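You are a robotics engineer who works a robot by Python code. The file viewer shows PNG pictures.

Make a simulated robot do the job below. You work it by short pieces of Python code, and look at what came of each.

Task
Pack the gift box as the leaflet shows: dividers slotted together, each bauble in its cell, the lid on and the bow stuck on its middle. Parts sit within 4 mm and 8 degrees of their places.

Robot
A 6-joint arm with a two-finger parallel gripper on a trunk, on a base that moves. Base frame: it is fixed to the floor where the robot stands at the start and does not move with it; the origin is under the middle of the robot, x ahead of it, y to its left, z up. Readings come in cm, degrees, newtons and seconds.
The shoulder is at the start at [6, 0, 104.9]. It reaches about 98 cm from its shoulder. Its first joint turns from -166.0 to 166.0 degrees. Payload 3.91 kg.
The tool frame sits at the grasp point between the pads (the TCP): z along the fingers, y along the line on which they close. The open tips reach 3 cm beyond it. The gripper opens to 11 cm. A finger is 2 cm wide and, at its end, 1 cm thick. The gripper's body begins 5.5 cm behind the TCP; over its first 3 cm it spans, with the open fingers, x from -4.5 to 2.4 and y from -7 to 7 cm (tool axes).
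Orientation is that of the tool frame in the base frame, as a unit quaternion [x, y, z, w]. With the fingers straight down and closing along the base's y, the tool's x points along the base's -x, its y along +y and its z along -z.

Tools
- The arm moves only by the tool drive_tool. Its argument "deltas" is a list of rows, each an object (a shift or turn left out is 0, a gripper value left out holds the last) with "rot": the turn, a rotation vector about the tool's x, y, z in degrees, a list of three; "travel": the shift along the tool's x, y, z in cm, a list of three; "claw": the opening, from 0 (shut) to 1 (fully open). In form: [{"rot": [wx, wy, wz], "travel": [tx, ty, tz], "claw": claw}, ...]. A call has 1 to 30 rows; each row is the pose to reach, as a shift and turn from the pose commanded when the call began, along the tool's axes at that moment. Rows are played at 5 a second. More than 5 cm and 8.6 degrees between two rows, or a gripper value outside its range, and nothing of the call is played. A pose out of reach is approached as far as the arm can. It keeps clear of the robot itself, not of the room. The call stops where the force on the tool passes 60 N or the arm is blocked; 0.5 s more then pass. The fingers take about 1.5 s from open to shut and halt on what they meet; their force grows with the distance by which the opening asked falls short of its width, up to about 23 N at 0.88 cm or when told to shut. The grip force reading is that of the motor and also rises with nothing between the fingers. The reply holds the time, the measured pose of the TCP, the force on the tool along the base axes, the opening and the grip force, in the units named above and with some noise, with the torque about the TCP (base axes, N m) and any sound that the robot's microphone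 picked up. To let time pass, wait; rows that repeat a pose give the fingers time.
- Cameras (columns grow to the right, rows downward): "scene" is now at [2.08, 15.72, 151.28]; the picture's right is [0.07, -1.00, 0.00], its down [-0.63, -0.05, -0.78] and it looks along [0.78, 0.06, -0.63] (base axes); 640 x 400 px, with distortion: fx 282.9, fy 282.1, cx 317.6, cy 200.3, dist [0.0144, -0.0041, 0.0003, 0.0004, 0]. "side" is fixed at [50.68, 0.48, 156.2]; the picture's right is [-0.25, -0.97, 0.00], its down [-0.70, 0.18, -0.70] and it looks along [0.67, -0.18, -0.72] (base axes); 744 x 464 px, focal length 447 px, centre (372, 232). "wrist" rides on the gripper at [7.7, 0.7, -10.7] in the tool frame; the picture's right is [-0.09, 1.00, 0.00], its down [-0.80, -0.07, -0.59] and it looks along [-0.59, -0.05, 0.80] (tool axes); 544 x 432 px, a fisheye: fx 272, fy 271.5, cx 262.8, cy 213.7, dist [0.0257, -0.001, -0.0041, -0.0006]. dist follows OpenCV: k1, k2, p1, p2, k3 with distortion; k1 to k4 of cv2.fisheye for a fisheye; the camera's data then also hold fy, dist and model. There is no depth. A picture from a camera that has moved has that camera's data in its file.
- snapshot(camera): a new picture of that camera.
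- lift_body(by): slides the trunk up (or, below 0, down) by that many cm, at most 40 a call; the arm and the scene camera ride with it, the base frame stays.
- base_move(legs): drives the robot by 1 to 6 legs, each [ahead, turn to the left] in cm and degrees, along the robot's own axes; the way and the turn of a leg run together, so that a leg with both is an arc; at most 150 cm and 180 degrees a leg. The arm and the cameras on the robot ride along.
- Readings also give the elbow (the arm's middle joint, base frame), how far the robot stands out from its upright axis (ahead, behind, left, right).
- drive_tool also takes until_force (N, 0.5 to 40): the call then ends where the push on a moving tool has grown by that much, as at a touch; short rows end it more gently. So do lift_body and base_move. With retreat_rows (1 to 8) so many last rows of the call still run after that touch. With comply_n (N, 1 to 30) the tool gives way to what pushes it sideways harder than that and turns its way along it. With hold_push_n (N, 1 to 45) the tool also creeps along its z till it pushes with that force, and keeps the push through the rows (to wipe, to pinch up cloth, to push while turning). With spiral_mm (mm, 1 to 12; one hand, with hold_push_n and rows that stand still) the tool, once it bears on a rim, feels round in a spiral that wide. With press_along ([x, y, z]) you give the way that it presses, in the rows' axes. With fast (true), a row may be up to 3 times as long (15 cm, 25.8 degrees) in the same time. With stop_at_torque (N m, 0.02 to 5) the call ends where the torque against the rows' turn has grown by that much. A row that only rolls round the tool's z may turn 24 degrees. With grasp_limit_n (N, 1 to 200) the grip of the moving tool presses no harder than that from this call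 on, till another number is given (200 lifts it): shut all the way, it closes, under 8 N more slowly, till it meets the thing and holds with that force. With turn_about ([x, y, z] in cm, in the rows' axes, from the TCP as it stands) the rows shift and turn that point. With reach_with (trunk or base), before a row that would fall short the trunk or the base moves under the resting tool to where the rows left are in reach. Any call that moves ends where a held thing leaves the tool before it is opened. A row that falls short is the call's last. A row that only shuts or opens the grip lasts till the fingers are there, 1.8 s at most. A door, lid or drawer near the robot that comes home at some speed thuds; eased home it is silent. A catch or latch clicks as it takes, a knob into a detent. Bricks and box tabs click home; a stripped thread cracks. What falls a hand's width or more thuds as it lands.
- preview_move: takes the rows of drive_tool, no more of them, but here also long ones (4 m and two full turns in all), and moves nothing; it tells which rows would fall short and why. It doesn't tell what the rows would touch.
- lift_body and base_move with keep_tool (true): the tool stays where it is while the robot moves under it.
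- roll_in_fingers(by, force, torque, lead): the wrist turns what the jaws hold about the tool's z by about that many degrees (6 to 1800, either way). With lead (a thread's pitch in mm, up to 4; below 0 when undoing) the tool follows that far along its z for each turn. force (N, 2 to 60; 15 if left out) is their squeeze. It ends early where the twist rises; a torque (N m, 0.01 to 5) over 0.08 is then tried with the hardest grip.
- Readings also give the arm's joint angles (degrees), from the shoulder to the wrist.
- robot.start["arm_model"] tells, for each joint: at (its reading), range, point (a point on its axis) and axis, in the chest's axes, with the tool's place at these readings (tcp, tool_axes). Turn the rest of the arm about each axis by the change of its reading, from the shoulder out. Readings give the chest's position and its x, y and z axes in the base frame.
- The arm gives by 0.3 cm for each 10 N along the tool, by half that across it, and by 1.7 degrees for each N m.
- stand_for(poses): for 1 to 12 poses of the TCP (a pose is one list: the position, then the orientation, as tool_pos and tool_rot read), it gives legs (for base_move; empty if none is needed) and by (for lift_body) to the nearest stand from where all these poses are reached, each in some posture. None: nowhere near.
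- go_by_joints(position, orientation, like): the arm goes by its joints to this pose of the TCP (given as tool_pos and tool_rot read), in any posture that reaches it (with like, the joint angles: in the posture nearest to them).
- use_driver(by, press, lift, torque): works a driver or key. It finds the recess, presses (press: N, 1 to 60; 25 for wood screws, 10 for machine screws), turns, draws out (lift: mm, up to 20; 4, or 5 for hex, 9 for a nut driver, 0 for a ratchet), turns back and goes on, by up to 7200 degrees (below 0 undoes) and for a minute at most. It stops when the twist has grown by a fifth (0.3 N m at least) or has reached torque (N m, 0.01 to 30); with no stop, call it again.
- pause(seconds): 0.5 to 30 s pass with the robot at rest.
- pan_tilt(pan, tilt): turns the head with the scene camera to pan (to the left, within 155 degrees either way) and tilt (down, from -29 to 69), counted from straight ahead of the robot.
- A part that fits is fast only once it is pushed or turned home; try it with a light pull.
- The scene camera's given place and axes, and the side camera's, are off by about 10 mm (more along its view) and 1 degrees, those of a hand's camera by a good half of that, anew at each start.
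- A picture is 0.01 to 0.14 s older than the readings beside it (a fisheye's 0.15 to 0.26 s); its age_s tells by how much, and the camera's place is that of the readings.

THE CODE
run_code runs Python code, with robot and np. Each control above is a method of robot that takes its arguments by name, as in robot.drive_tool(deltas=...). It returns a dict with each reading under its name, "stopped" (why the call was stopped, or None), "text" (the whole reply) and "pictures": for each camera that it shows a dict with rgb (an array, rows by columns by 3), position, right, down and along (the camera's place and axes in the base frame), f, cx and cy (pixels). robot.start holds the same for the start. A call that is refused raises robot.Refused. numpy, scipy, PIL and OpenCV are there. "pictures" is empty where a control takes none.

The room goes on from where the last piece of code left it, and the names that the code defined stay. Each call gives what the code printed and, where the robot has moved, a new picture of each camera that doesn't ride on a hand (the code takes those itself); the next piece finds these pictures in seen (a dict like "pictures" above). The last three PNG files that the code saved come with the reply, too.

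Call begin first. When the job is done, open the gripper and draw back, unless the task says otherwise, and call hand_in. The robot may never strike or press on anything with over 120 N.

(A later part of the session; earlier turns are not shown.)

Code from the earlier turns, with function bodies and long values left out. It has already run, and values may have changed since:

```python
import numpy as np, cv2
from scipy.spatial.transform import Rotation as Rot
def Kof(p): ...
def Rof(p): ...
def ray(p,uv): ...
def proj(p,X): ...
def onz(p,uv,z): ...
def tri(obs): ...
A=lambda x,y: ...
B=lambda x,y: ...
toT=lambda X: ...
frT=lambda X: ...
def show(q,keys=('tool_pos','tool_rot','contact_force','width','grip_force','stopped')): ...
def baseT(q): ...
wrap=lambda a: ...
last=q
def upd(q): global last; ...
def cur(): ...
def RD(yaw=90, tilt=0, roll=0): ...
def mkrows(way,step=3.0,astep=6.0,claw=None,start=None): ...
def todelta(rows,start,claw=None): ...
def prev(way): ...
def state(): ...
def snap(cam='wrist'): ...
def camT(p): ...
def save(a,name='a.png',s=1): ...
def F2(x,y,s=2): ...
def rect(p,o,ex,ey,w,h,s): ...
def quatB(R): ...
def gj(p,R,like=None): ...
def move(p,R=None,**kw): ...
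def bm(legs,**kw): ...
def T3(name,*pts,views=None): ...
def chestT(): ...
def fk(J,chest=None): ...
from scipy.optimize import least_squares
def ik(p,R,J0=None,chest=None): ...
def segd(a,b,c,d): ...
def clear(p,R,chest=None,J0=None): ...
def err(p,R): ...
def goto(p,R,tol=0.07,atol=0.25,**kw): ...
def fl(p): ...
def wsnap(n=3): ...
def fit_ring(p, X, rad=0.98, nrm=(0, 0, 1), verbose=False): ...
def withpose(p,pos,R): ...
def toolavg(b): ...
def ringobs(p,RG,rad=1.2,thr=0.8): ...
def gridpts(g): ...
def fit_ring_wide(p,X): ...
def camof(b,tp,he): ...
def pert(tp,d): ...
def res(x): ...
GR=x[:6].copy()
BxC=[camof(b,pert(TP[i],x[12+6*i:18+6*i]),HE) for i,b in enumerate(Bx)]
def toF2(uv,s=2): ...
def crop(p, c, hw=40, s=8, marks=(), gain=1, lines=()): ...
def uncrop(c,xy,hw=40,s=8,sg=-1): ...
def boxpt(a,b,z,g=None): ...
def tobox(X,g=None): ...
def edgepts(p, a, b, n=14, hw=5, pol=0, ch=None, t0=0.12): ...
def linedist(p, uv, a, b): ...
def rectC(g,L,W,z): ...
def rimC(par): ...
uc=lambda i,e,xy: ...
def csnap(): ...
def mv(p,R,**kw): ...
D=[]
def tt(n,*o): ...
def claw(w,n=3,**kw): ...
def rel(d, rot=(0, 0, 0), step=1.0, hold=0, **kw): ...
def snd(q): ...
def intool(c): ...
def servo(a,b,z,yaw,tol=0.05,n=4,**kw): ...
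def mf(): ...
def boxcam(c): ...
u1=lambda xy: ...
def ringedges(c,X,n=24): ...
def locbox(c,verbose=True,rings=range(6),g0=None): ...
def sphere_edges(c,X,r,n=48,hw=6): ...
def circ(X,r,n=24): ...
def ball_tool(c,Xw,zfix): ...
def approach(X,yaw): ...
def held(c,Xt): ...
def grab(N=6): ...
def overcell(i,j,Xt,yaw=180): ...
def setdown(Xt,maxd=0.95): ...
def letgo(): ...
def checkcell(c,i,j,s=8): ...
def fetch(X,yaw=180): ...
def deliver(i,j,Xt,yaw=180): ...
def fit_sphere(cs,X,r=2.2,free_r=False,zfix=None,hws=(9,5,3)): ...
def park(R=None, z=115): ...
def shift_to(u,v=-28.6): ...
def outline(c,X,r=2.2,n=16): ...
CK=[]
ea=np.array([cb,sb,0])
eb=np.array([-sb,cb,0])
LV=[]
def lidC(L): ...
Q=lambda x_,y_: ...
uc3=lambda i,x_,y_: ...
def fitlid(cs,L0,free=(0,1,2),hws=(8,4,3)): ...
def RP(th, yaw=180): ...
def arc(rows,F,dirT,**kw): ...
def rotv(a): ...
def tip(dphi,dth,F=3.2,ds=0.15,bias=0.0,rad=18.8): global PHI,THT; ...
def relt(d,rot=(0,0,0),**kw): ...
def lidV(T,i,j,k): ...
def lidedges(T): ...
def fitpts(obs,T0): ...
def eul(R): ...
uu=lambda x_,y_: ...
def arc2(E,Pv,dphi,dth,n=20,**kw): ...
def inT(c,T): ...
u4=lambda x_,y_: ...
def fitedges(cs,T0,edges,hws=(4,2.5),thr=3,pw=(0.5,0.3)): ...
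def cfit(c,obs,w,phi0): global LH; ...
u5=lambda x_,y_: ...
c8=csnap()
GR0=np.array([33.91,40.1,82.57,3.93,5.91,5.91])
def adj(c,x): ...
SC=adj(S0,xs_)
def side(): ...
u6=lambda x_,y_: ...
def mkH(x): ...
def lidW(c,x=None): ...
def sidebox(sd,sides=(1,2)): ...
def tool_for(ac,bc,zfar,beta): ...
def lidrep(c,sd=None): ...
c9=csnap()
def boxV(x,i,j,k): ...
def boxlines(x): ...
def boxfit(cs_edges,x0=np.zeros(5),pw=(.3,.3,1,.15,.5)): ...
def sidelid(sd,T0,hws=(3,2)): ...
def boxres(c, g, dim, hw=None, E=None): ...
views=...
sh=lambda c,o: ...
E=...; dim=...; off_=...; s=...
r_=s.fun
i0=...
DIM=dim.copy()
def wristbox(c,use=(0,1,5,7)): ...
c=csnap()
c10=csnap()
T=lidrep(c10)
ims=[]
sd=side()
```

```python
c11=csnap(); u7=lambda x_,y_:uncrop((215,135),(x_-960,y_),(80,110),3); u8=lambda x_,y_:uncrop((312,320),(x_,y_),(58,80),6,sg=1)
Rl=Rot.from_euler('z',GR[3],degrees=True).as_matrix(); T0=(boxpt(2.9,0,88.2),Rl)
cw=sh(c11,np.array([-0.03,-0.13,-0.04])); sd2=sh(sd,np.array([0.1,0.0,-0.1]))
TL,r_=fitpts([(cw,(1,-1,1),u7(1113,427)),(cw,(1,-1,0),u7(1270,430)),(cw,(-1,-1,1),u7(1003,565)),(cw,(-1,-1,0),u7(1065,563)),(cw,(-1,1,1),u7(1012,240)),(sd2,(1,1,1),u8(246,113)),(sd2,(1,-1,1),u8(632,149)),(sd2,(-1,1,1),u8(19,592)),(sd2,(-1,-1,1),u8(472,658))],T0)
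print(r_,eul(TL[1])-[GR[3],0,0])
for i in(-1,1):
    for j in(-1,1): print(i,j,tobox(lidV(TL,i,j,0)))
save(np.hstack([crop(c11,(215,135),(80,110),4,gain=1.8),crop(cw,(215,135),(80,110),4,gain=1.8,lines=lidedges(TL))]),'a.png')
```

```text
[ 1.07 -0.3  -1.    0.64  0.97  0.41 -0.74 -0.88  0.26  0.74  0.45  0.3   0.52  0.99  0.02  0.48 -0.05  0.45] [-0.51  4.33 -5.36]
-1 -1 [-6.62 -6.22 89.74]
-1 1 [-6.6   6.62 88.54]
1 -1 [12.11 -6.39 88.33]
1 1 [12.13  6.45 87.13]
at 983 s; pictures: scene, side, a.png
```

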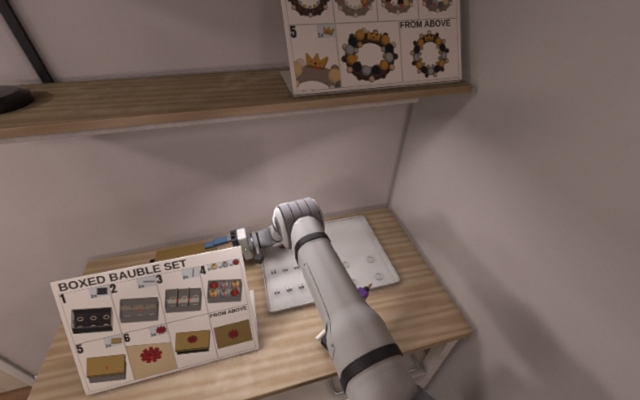

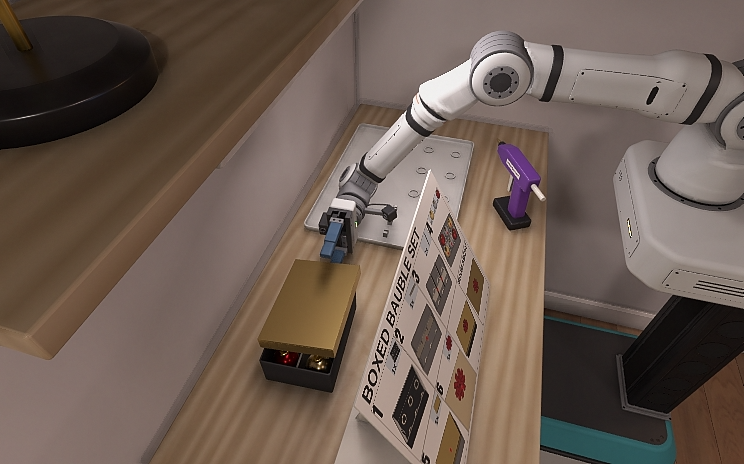

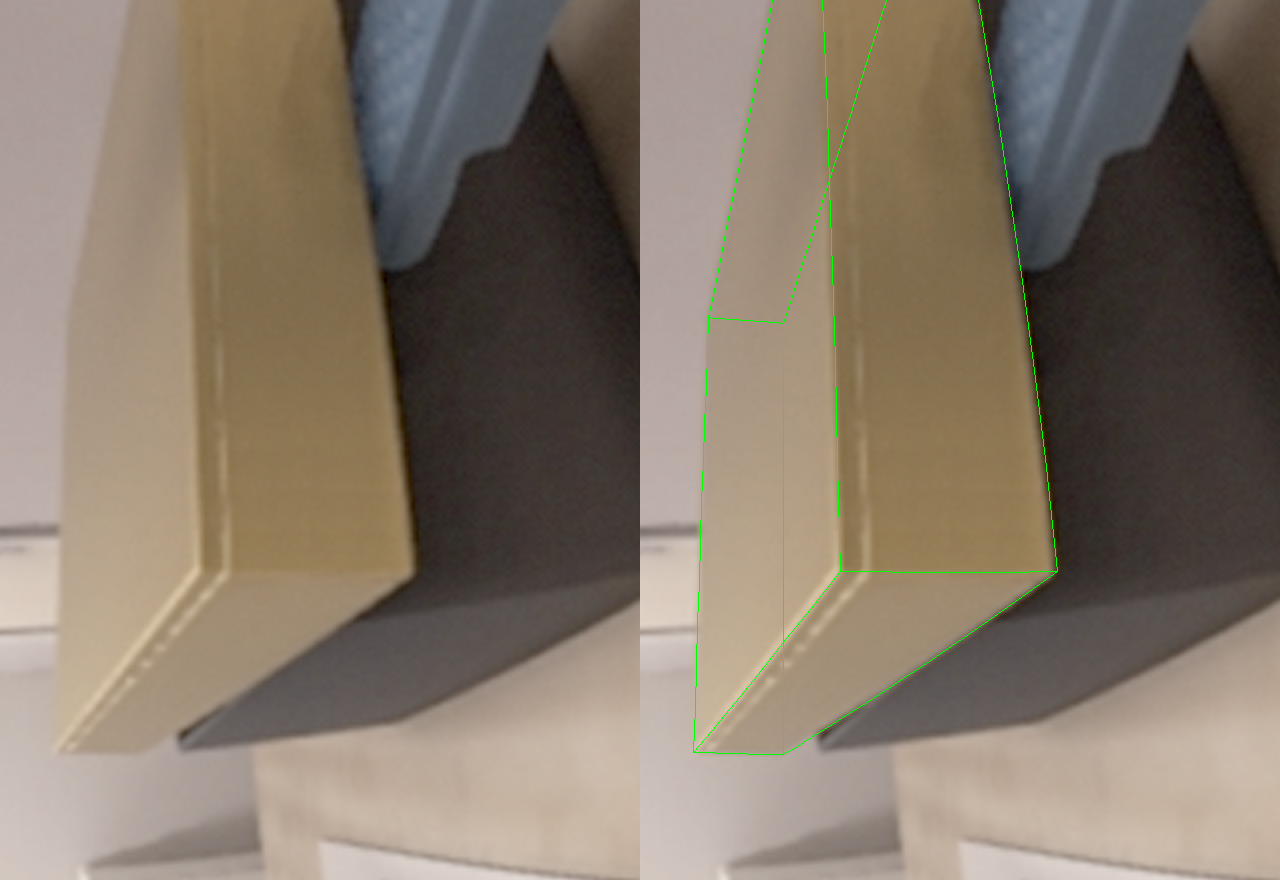

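```python
for w in np.arange(6.6,2.5,-0.4): claw(w,n=1)
claw(2.4,n=2,grasp_limit_n=7); claw(0,n=4,grasp_limit_n=7); claw(0,n=4,grasp_limit_n=22); print(last['width'],mf())
q=rel([0,0,0.35],step=0.1); c12=csnap()
save(np.hstack([crop(c10,(255,95),(35,42),10,gain=1.5),crop(c12,(255,95),(35,42),10,gain=1.5)]),'a.png')
T=lidrep(c12); wristbox(c12); sidelid(side(),T)
```

```text
2.22 [-0.3  -0.18  0.03]
by hand: far [-6.46  0.27 88.93] near [12.25  0.13 90.51] ypr [-0.44 -4.82  0.06]
wrist: far [-6.48  0.07 88.88] near [12.24 -0.01 90.46] o [ 0.   -0.18 -0.05 -0.2 ] [0, 1, 5, 7]
side: far [-6.67  0.12 88.93] near [12.05  0.16 90.51] shift [-0.2  -0.07  0.57] [0.85, -0.36, 0.12, -0.16, -0.02]
at 994 s; pictures: scene, side, a.png
```

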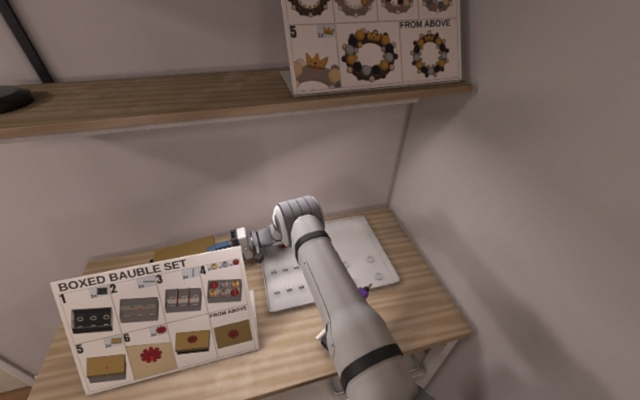

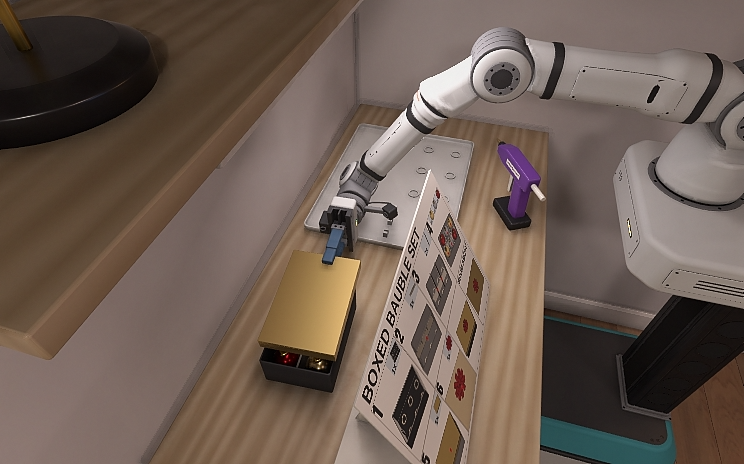

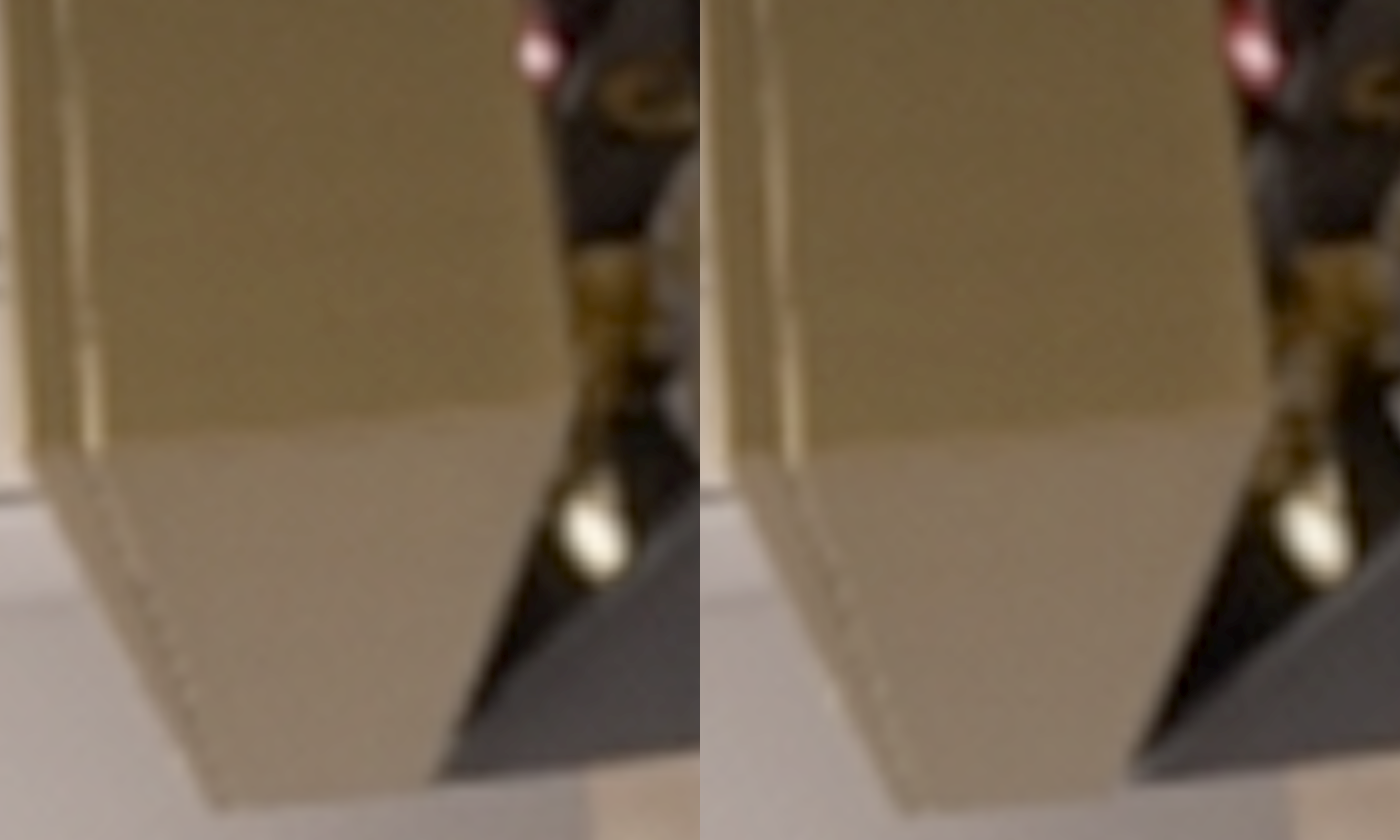

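```python
rel(eb*-0.14+[0,0,-0.12],step=0.1)
c=csnap(); T=lidrep(c); wristbox(c); sidelid(side(),T)
rel([0,0,-0.15],step=0.05)
c13=csnap(); T=lidrep(c13); wristbox(c13); sidelid(side(),T); print(mf())
```

```text
by hand: far [-6.45  0.06 88.73] near [12.26 -0.09 90.32] ypr [-0.47 -4.85  0.03]
wrist: far [-6.52 -0.02 88.7 ] near [12.19 -0.1  90.29] o [-0.06 -0.06 -0.03 -0.23] [0, 1, 5, 7]
side: far [-6.7   0.03 88.73] near [12.01  0.07 90.32] shift [-0.25  0.04  0.6 ] [0.74, -0.3, 0.12, -0.18, -0.03]
by hand: far [-6.52  0.05 88.6 ] near [12.2  -0.09 90.19] ypr [-0.42 -4.86  0.01]
wrist: far [-6.56 -0.05 88.58] near [12.16 -0.13 90.17] o [-0.03 -0.09 -0.02 -0.18] [0, 1, 5, 7]
side: far [-6.73 -0.02 88.6 ] near [11.99  0.05 90.19] shift [-0.21  0.02  0.62] [0.69, -0.36, 0.13, -0.18, -0.02]
[-0.07 -0.03 -0.65]
at 998 s; pictures: scene, side
```

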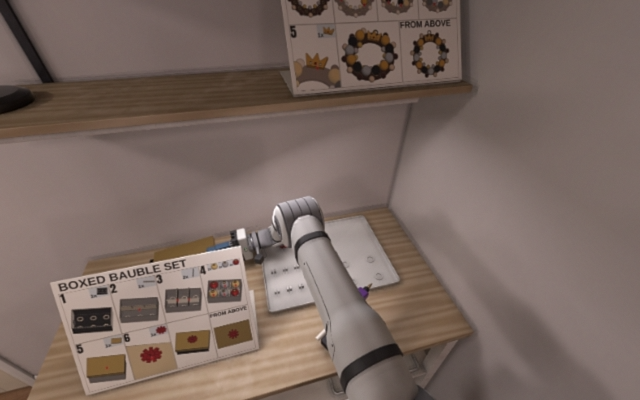

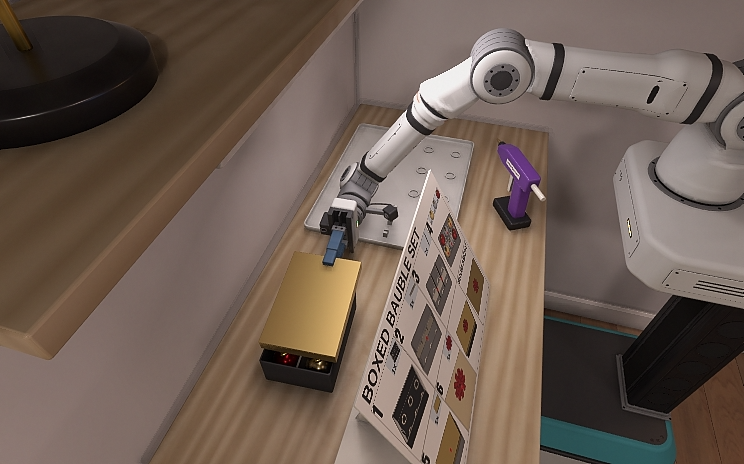

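```python
ims=[]
for w in np.arange(2.6,7.1,0.4):
    q=claw(w,n=2); snd(q)
    if abs(w-5.0)<.01 or abs(w-6.2)<.01 or abs(w-7.0)<.01: c=csnap(); ims.append(crop(c,(215,135),(80,110),3,gain=1.8))
print(mf()); sd=side()
save(np.hstack(ims),'a.png'); save(crop(sd,(312,320),(58,80),6,gain=1.3),'b.png')
```

```text
[ 0.13  0.07 -0.13]
at 1009 s; pictures: scene, side, a.png, b.png
```

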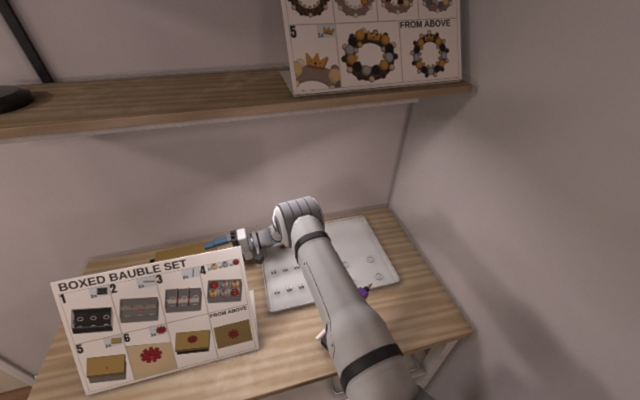

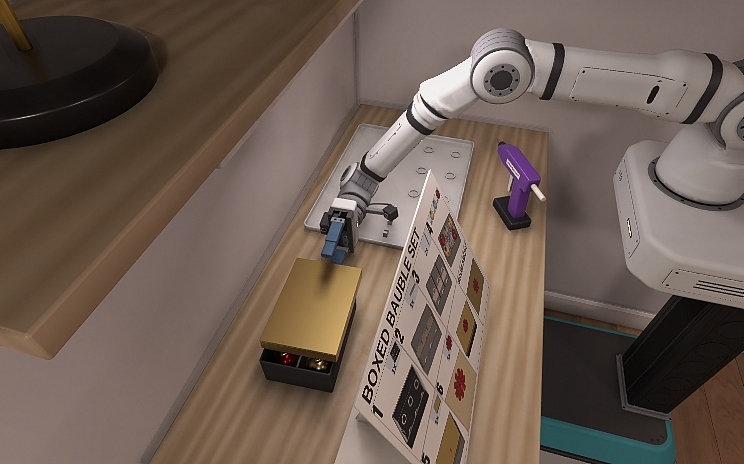

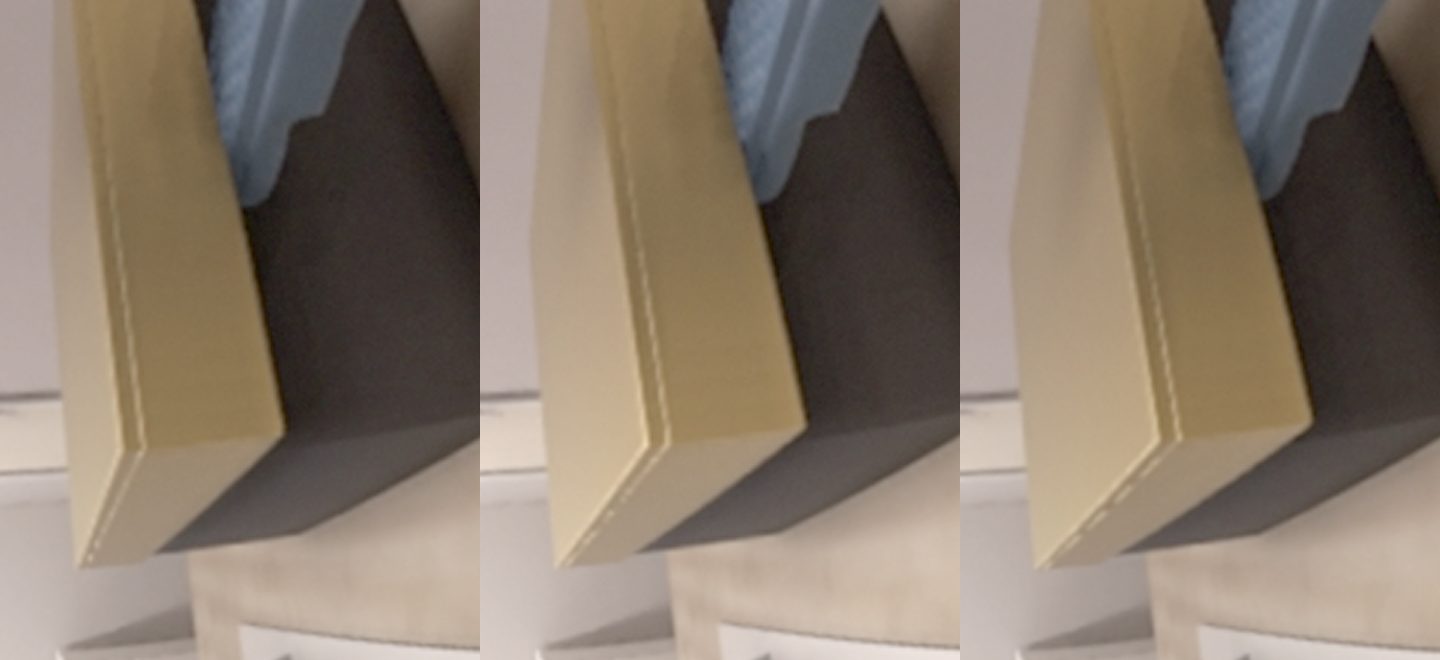

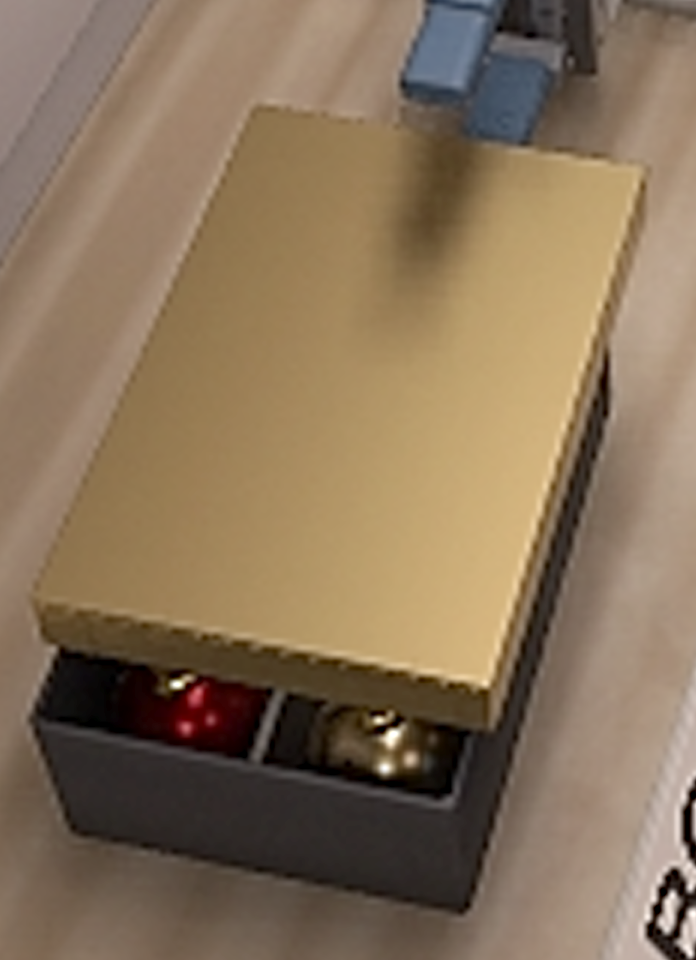

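```python
cw=sh(c,np.array([-0.03,-0.09,-0.03])); sd2=sh(sd,np.array([0.1,0.0,-0.1]))
TL,r_=fitpts([(cw,(1,-1,1),u7(1158,439)),(cw,(1,-1,0),u7(1311,423)),(cw,(-1,-1,1),u7(1037,568)),(cw,(-1,1,1),u7(1009,243)),(sd2,(1,1,1),u8(255,104)),(sd2,(1,-1,1),u8(647,167)),(sd2,(-1,1,1),u8(31,598)),(sd2,(-1,-1,1),u8(492,685))],T0)
print(r_,eul(TL[1])-[GR[3],0,0])
for i in(-1,1):
    for j in(-1,1): print(i,j,tobox(lidV(TL,i,j,0)))
```

```text
[ 0.63 -0.39 -0.78  0.53  0.58 -0.31 -0.27 -0.02  0.09 -0.34 -0.08  0.13  0.08  0.08 -0.51  0.67] [-0.35  2.15 -0.03]
-1 -1 [-6.62 -6.43 88.52]
-1 1 [-6.54  6.47 88.52]
1 -1 [12.15 -6.55 87.82]
1 1 [12.23  6.35 87.81]
at 1009 s; pictures: none, as the robot has not moved
```

```python
ims=[]
for w in np.arange(7.4,11.1,0.4): q=claw(w,n=2); snd(q)
ims.append(crop(csnap(),(190,135),(100,110),3,gain=1.8))
q=rel([0,0,-0.6],step=0.15,until_force=2); ims.append(crop(csnap(),(190,135),(100,110),3,gain=1.8))
q=rel(ea*4.0,step=0.4,until_force=2); snd(q); c=csnap(); state()
sd=side(); save(np.hstack(ims),'a.png'); save(crop(sd,(312,320),(58,80),6,gain=1.3),'b.png'); save(fl(c),'c.png',2)
```

```text
T [50.79 40.63 90.72] z [-1.   -0.04 -0.07] y [-0.07  0.    1.  ] F [0.9  0.64 0.2 ] w 11.0 0.2 J [-2.8, 81.0, 0.0, 64.2, 88.1, 86.1, -54.9] elb [ 72.54  17.41 120.45]
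at 1021 s; pictures: scene, side, a.png, b.png, c.png
```

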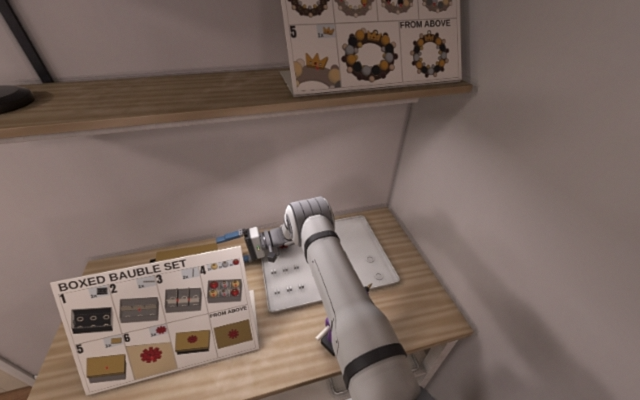

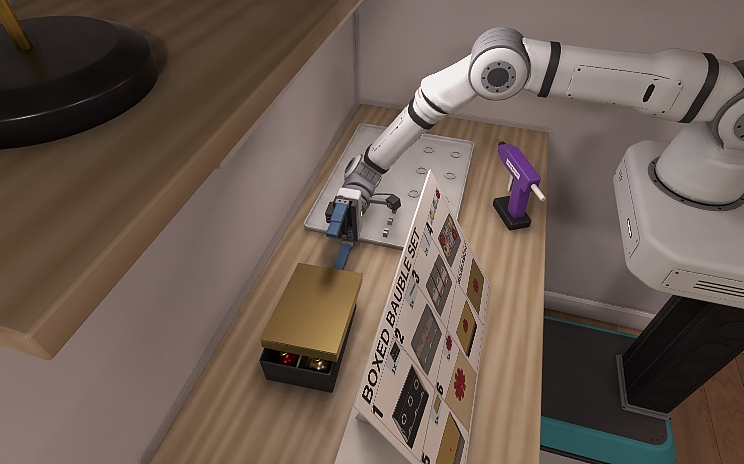

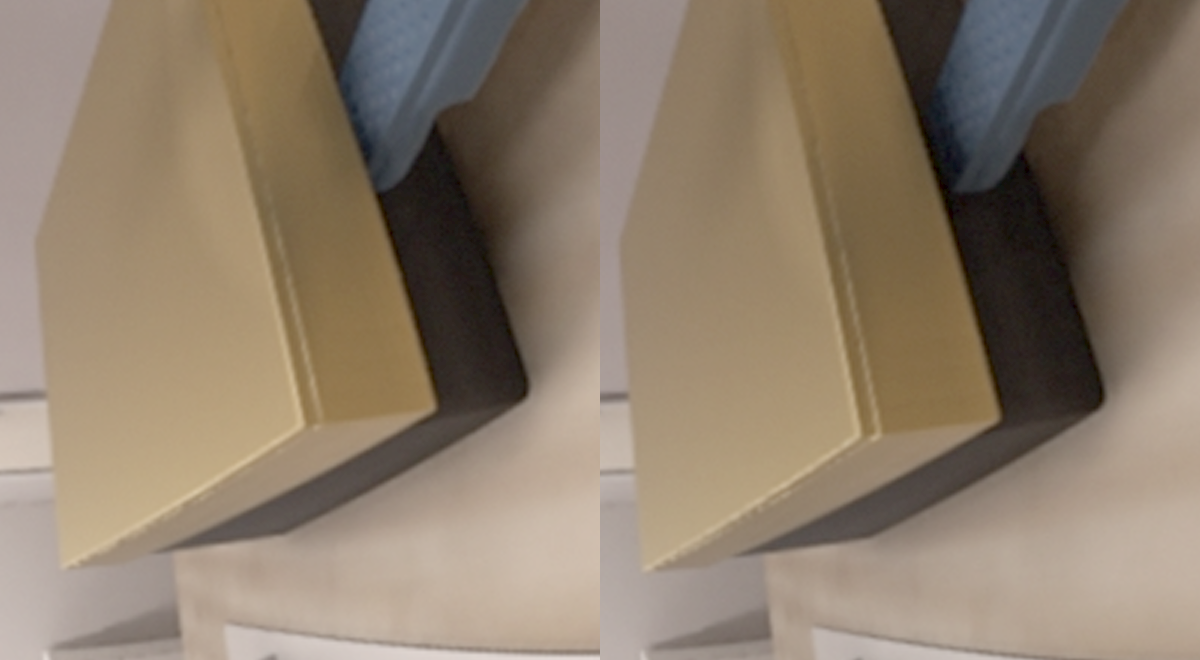

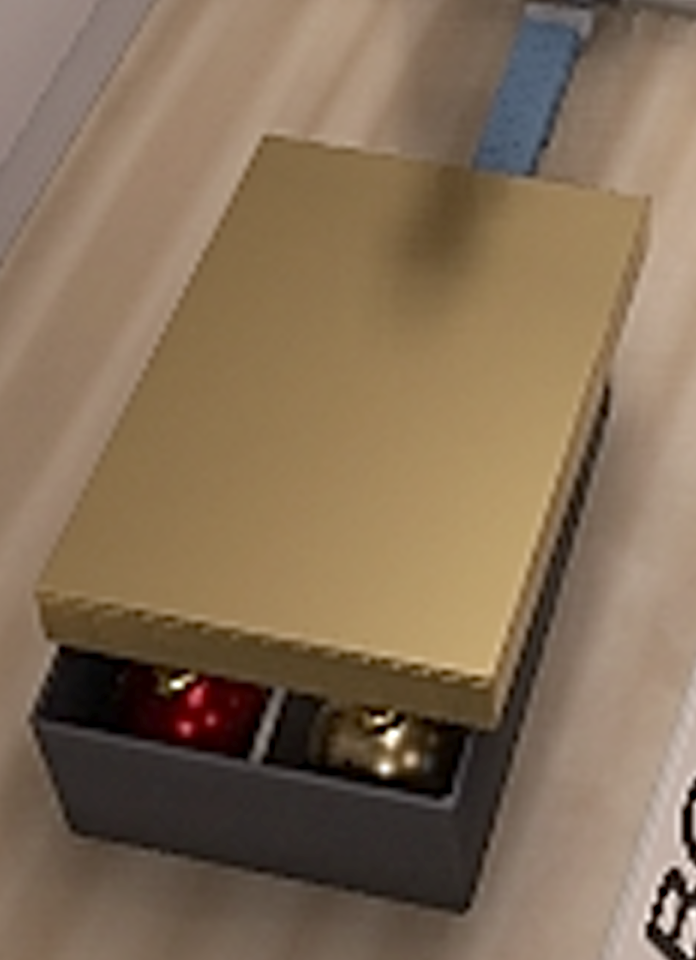

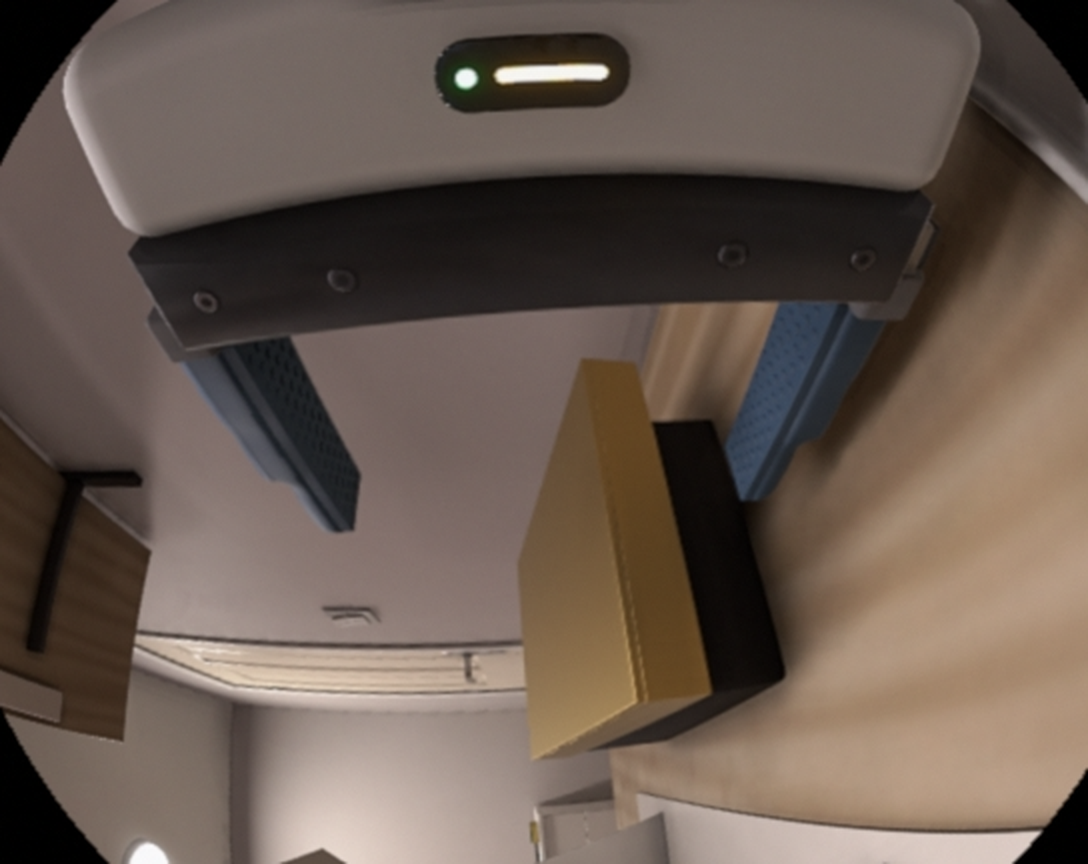

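```python
Rp=RP(4.5,180+GR[3]); TIP=np.array([0,-5.5,3.0])
def tipnow(c): p,R=c['tool']; return tobox(p+R@TIP)
mv(boxpt(13.0,0.05,87.45)-Rp@TIP,Rp,step=0.8); c=csnap(); print(tipnow(c))
ims=[];ims2=[]
for d in(1.5,1.3):
    q=rel(-ea*d+[0,0,0.1],step=0.08,until_force=2); snd(q); c=csnap(); print(tipnow(c),mf()); sd=side(); print(sidebox(sd,sides=()))
    ims.append(crop(c,(190,135),(100,110),3,gain=1.8)); ims2.append(crop(sd,(312,325),(58,75),5,gain=1.3))
    if q['stopped']: break
save(np.hstack(ims),'a.png'); save(np.hstack(ims2),'b.png')
```

```text
[12.9   0.03 87.36]
[11.57 -0.04 87.61] [ 0.16  0.05 -0.2 ]
[-0.03  0.07 -0.15]
STOP stopped in row 16: the force on the tool changed by as much as was asked; the commanded pose now lies on the row's line, as far along as the tool got
[10.39 -0.   87.64] [ 0.03 -0.13  0.1 ]
[-0.03  0.07 -0.13]
at 1033 s; pictures: scene, side, a.png, b.png
```

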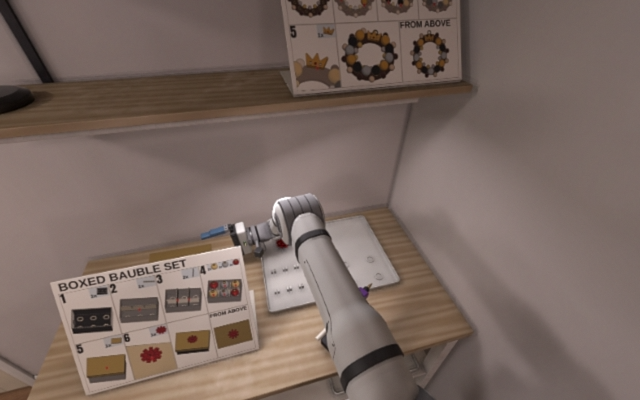

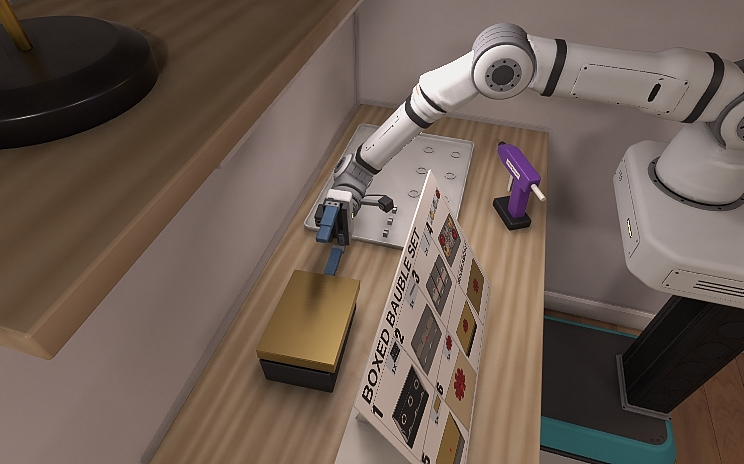

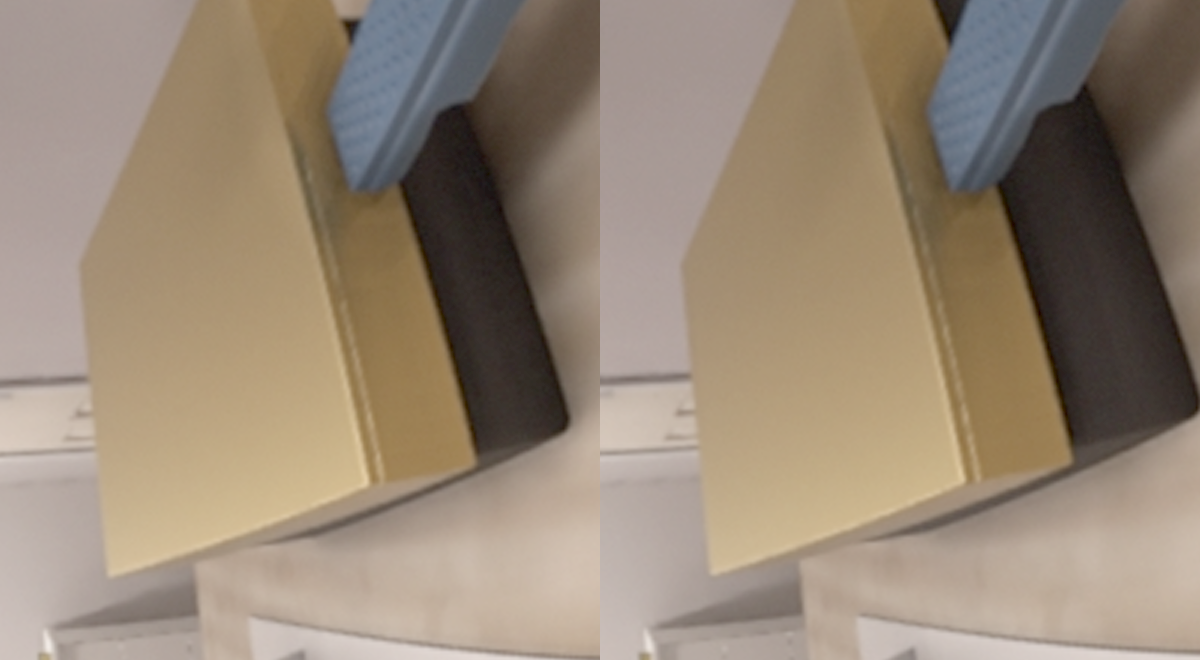

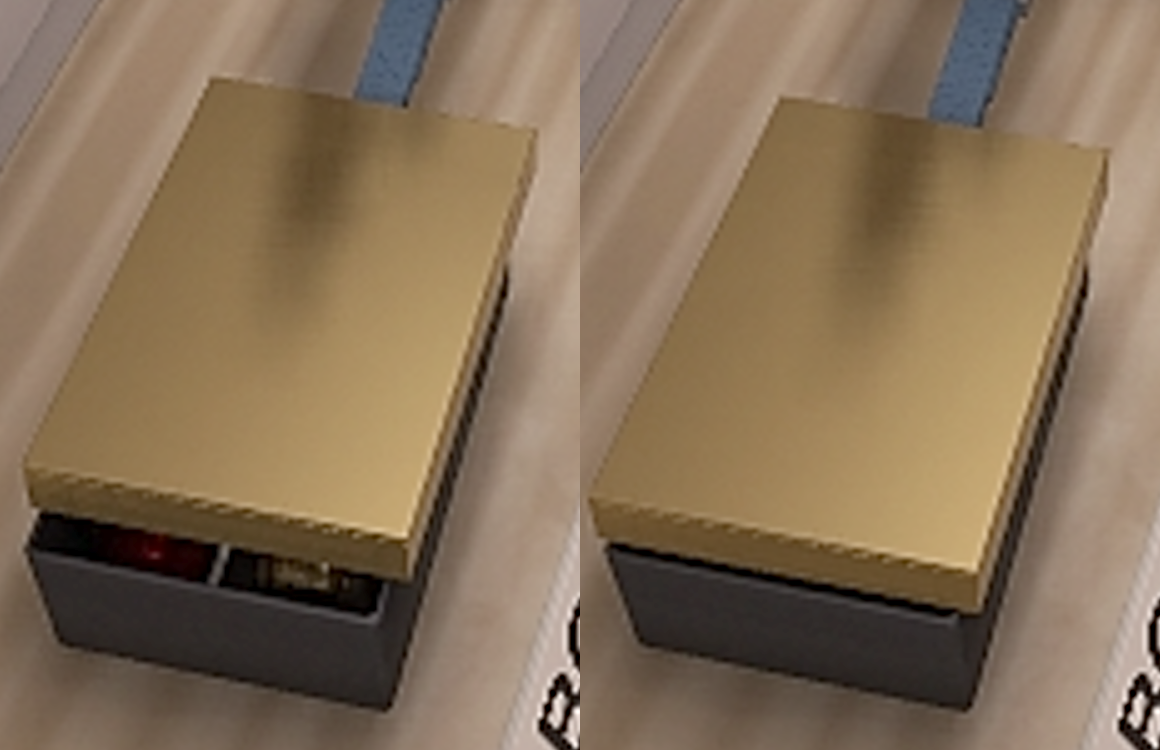

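```python
ims=[];ims2=[]
def fartop(c):
    im=crop(c,(190,135),(100,110),3,gain=1.8); return im
for i in range(3):
    q=rel(-ea*0.22+[0,0,0.03],step=0.04,until_force=2.5); snd(q); c=csnap(); print(tipnow(c),mf(),end=' '); sd=side(); print(sidebox(sd,sides=()))
    ims.append(crop(c,(190,125),(90,100),2.6,gain=1.8)); ims2.append(crop(sd,(312,325),(58,75),4,gain=1.3))
    if q['stopped']: break
save(np.hstack(ims),'a.png'); save(np.hstack(ims2),'b.png')
```

```text
[10.18 -0.15 87.71] [0.47 0.01 0.27] [-0.03  0.07 -0.15]
[ 9.99  0.15 87.79] [ 0.32  0.23 -0.1 ] [-0.03  0.07 -0.12]
[ 9.81  0.1  87.69] [ 0.08 -0.04  0.08] [-0.03  0.07 -0.11]
at 1042 s; pictures: scene, side, a.png, b.png
```

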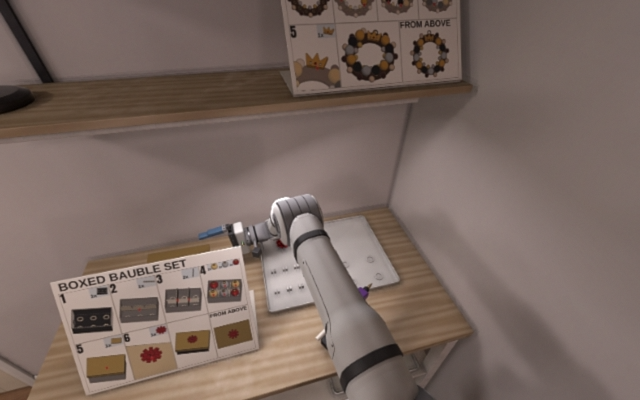

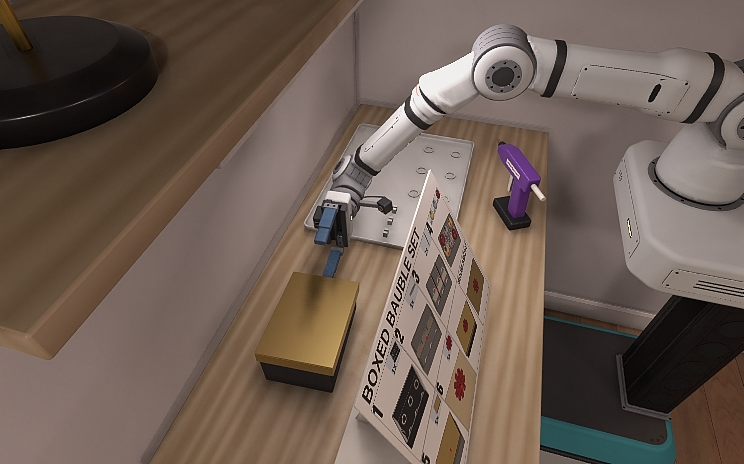

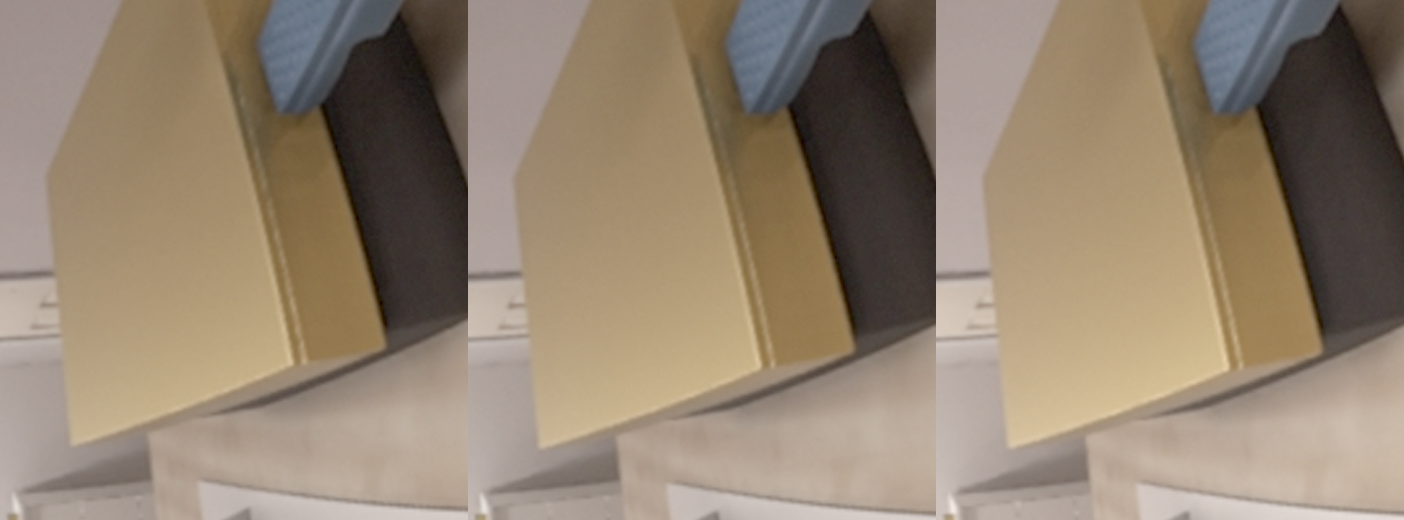

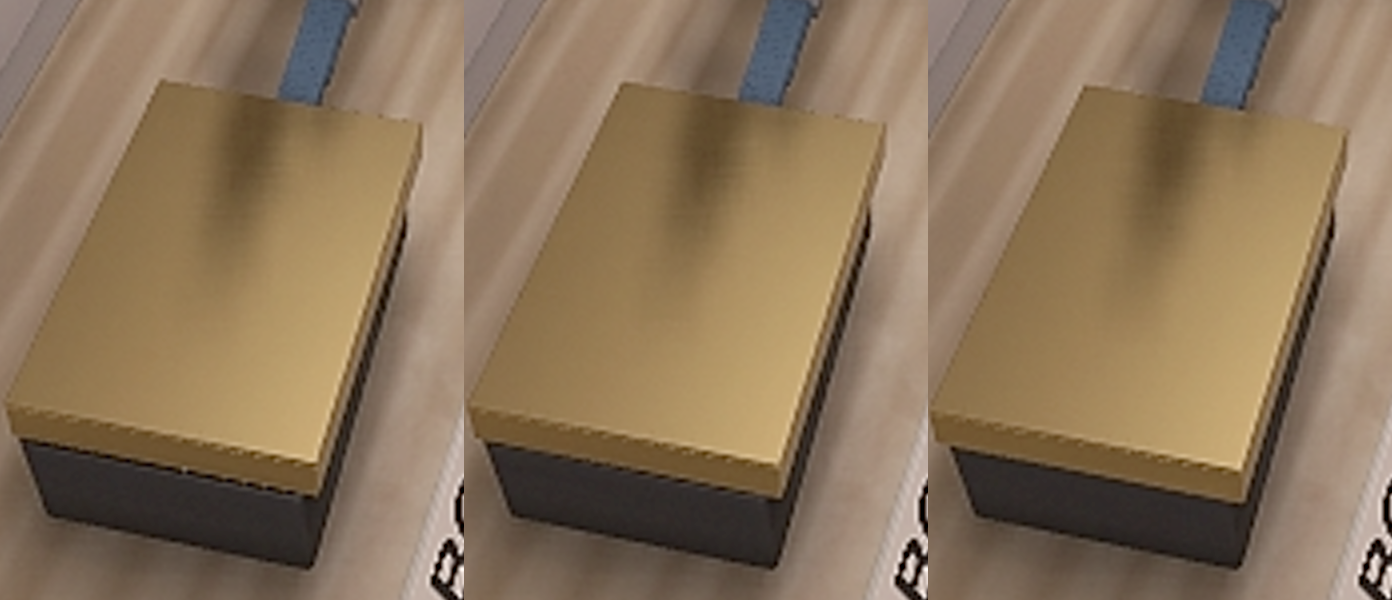

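```python
ims=[];ims2=[]
def goldarea(c):
    a=crop(c,(190,125),(90,100),1).astype(int); m=(a[...,0]-a[...,2]>28); ys,xs=np.nonzero(m[120:175]); return np.percentile(xs,0.5)
g0=goldarea(c); print(g0)
for i in range(3):
    q=rel(-ea*0.15,step=0.03,until_force=2.5); snd(q); c=csnap(); print(tipnow(c),mf(),goldarea(c),end=' '); sd=side(); print(sidebox(sd,sides=()))
    ims.append(crop(c,(190,125),(90,100),2.6,gain=1.8)); ims2.append(crop(sd,(312,325),(58,75),4,gain=1.3))
    if q['stopped'] or goldarea(c)>g0+8: break
save(np.hstack(ims),'a.png'); save(np.hstack(ims2),'b.png')
```

```text
3.0
[ 9.7  -0.03 87.81] [0.18 0.25 0.16] 3.0 [-0.04  0.07 -0.12]
[ 9.5   0.03 87.63] [ 0.21 -0.02 -0.02] 3.0 [-0.06  0.39 -0.11]
[ 9.34  0.03 87.64] [0.39 0.09 0.24] 3.0 [-0.06  0.38 -0.09]
at 1050 s; pictures: scene, side, a.png, b.png
```

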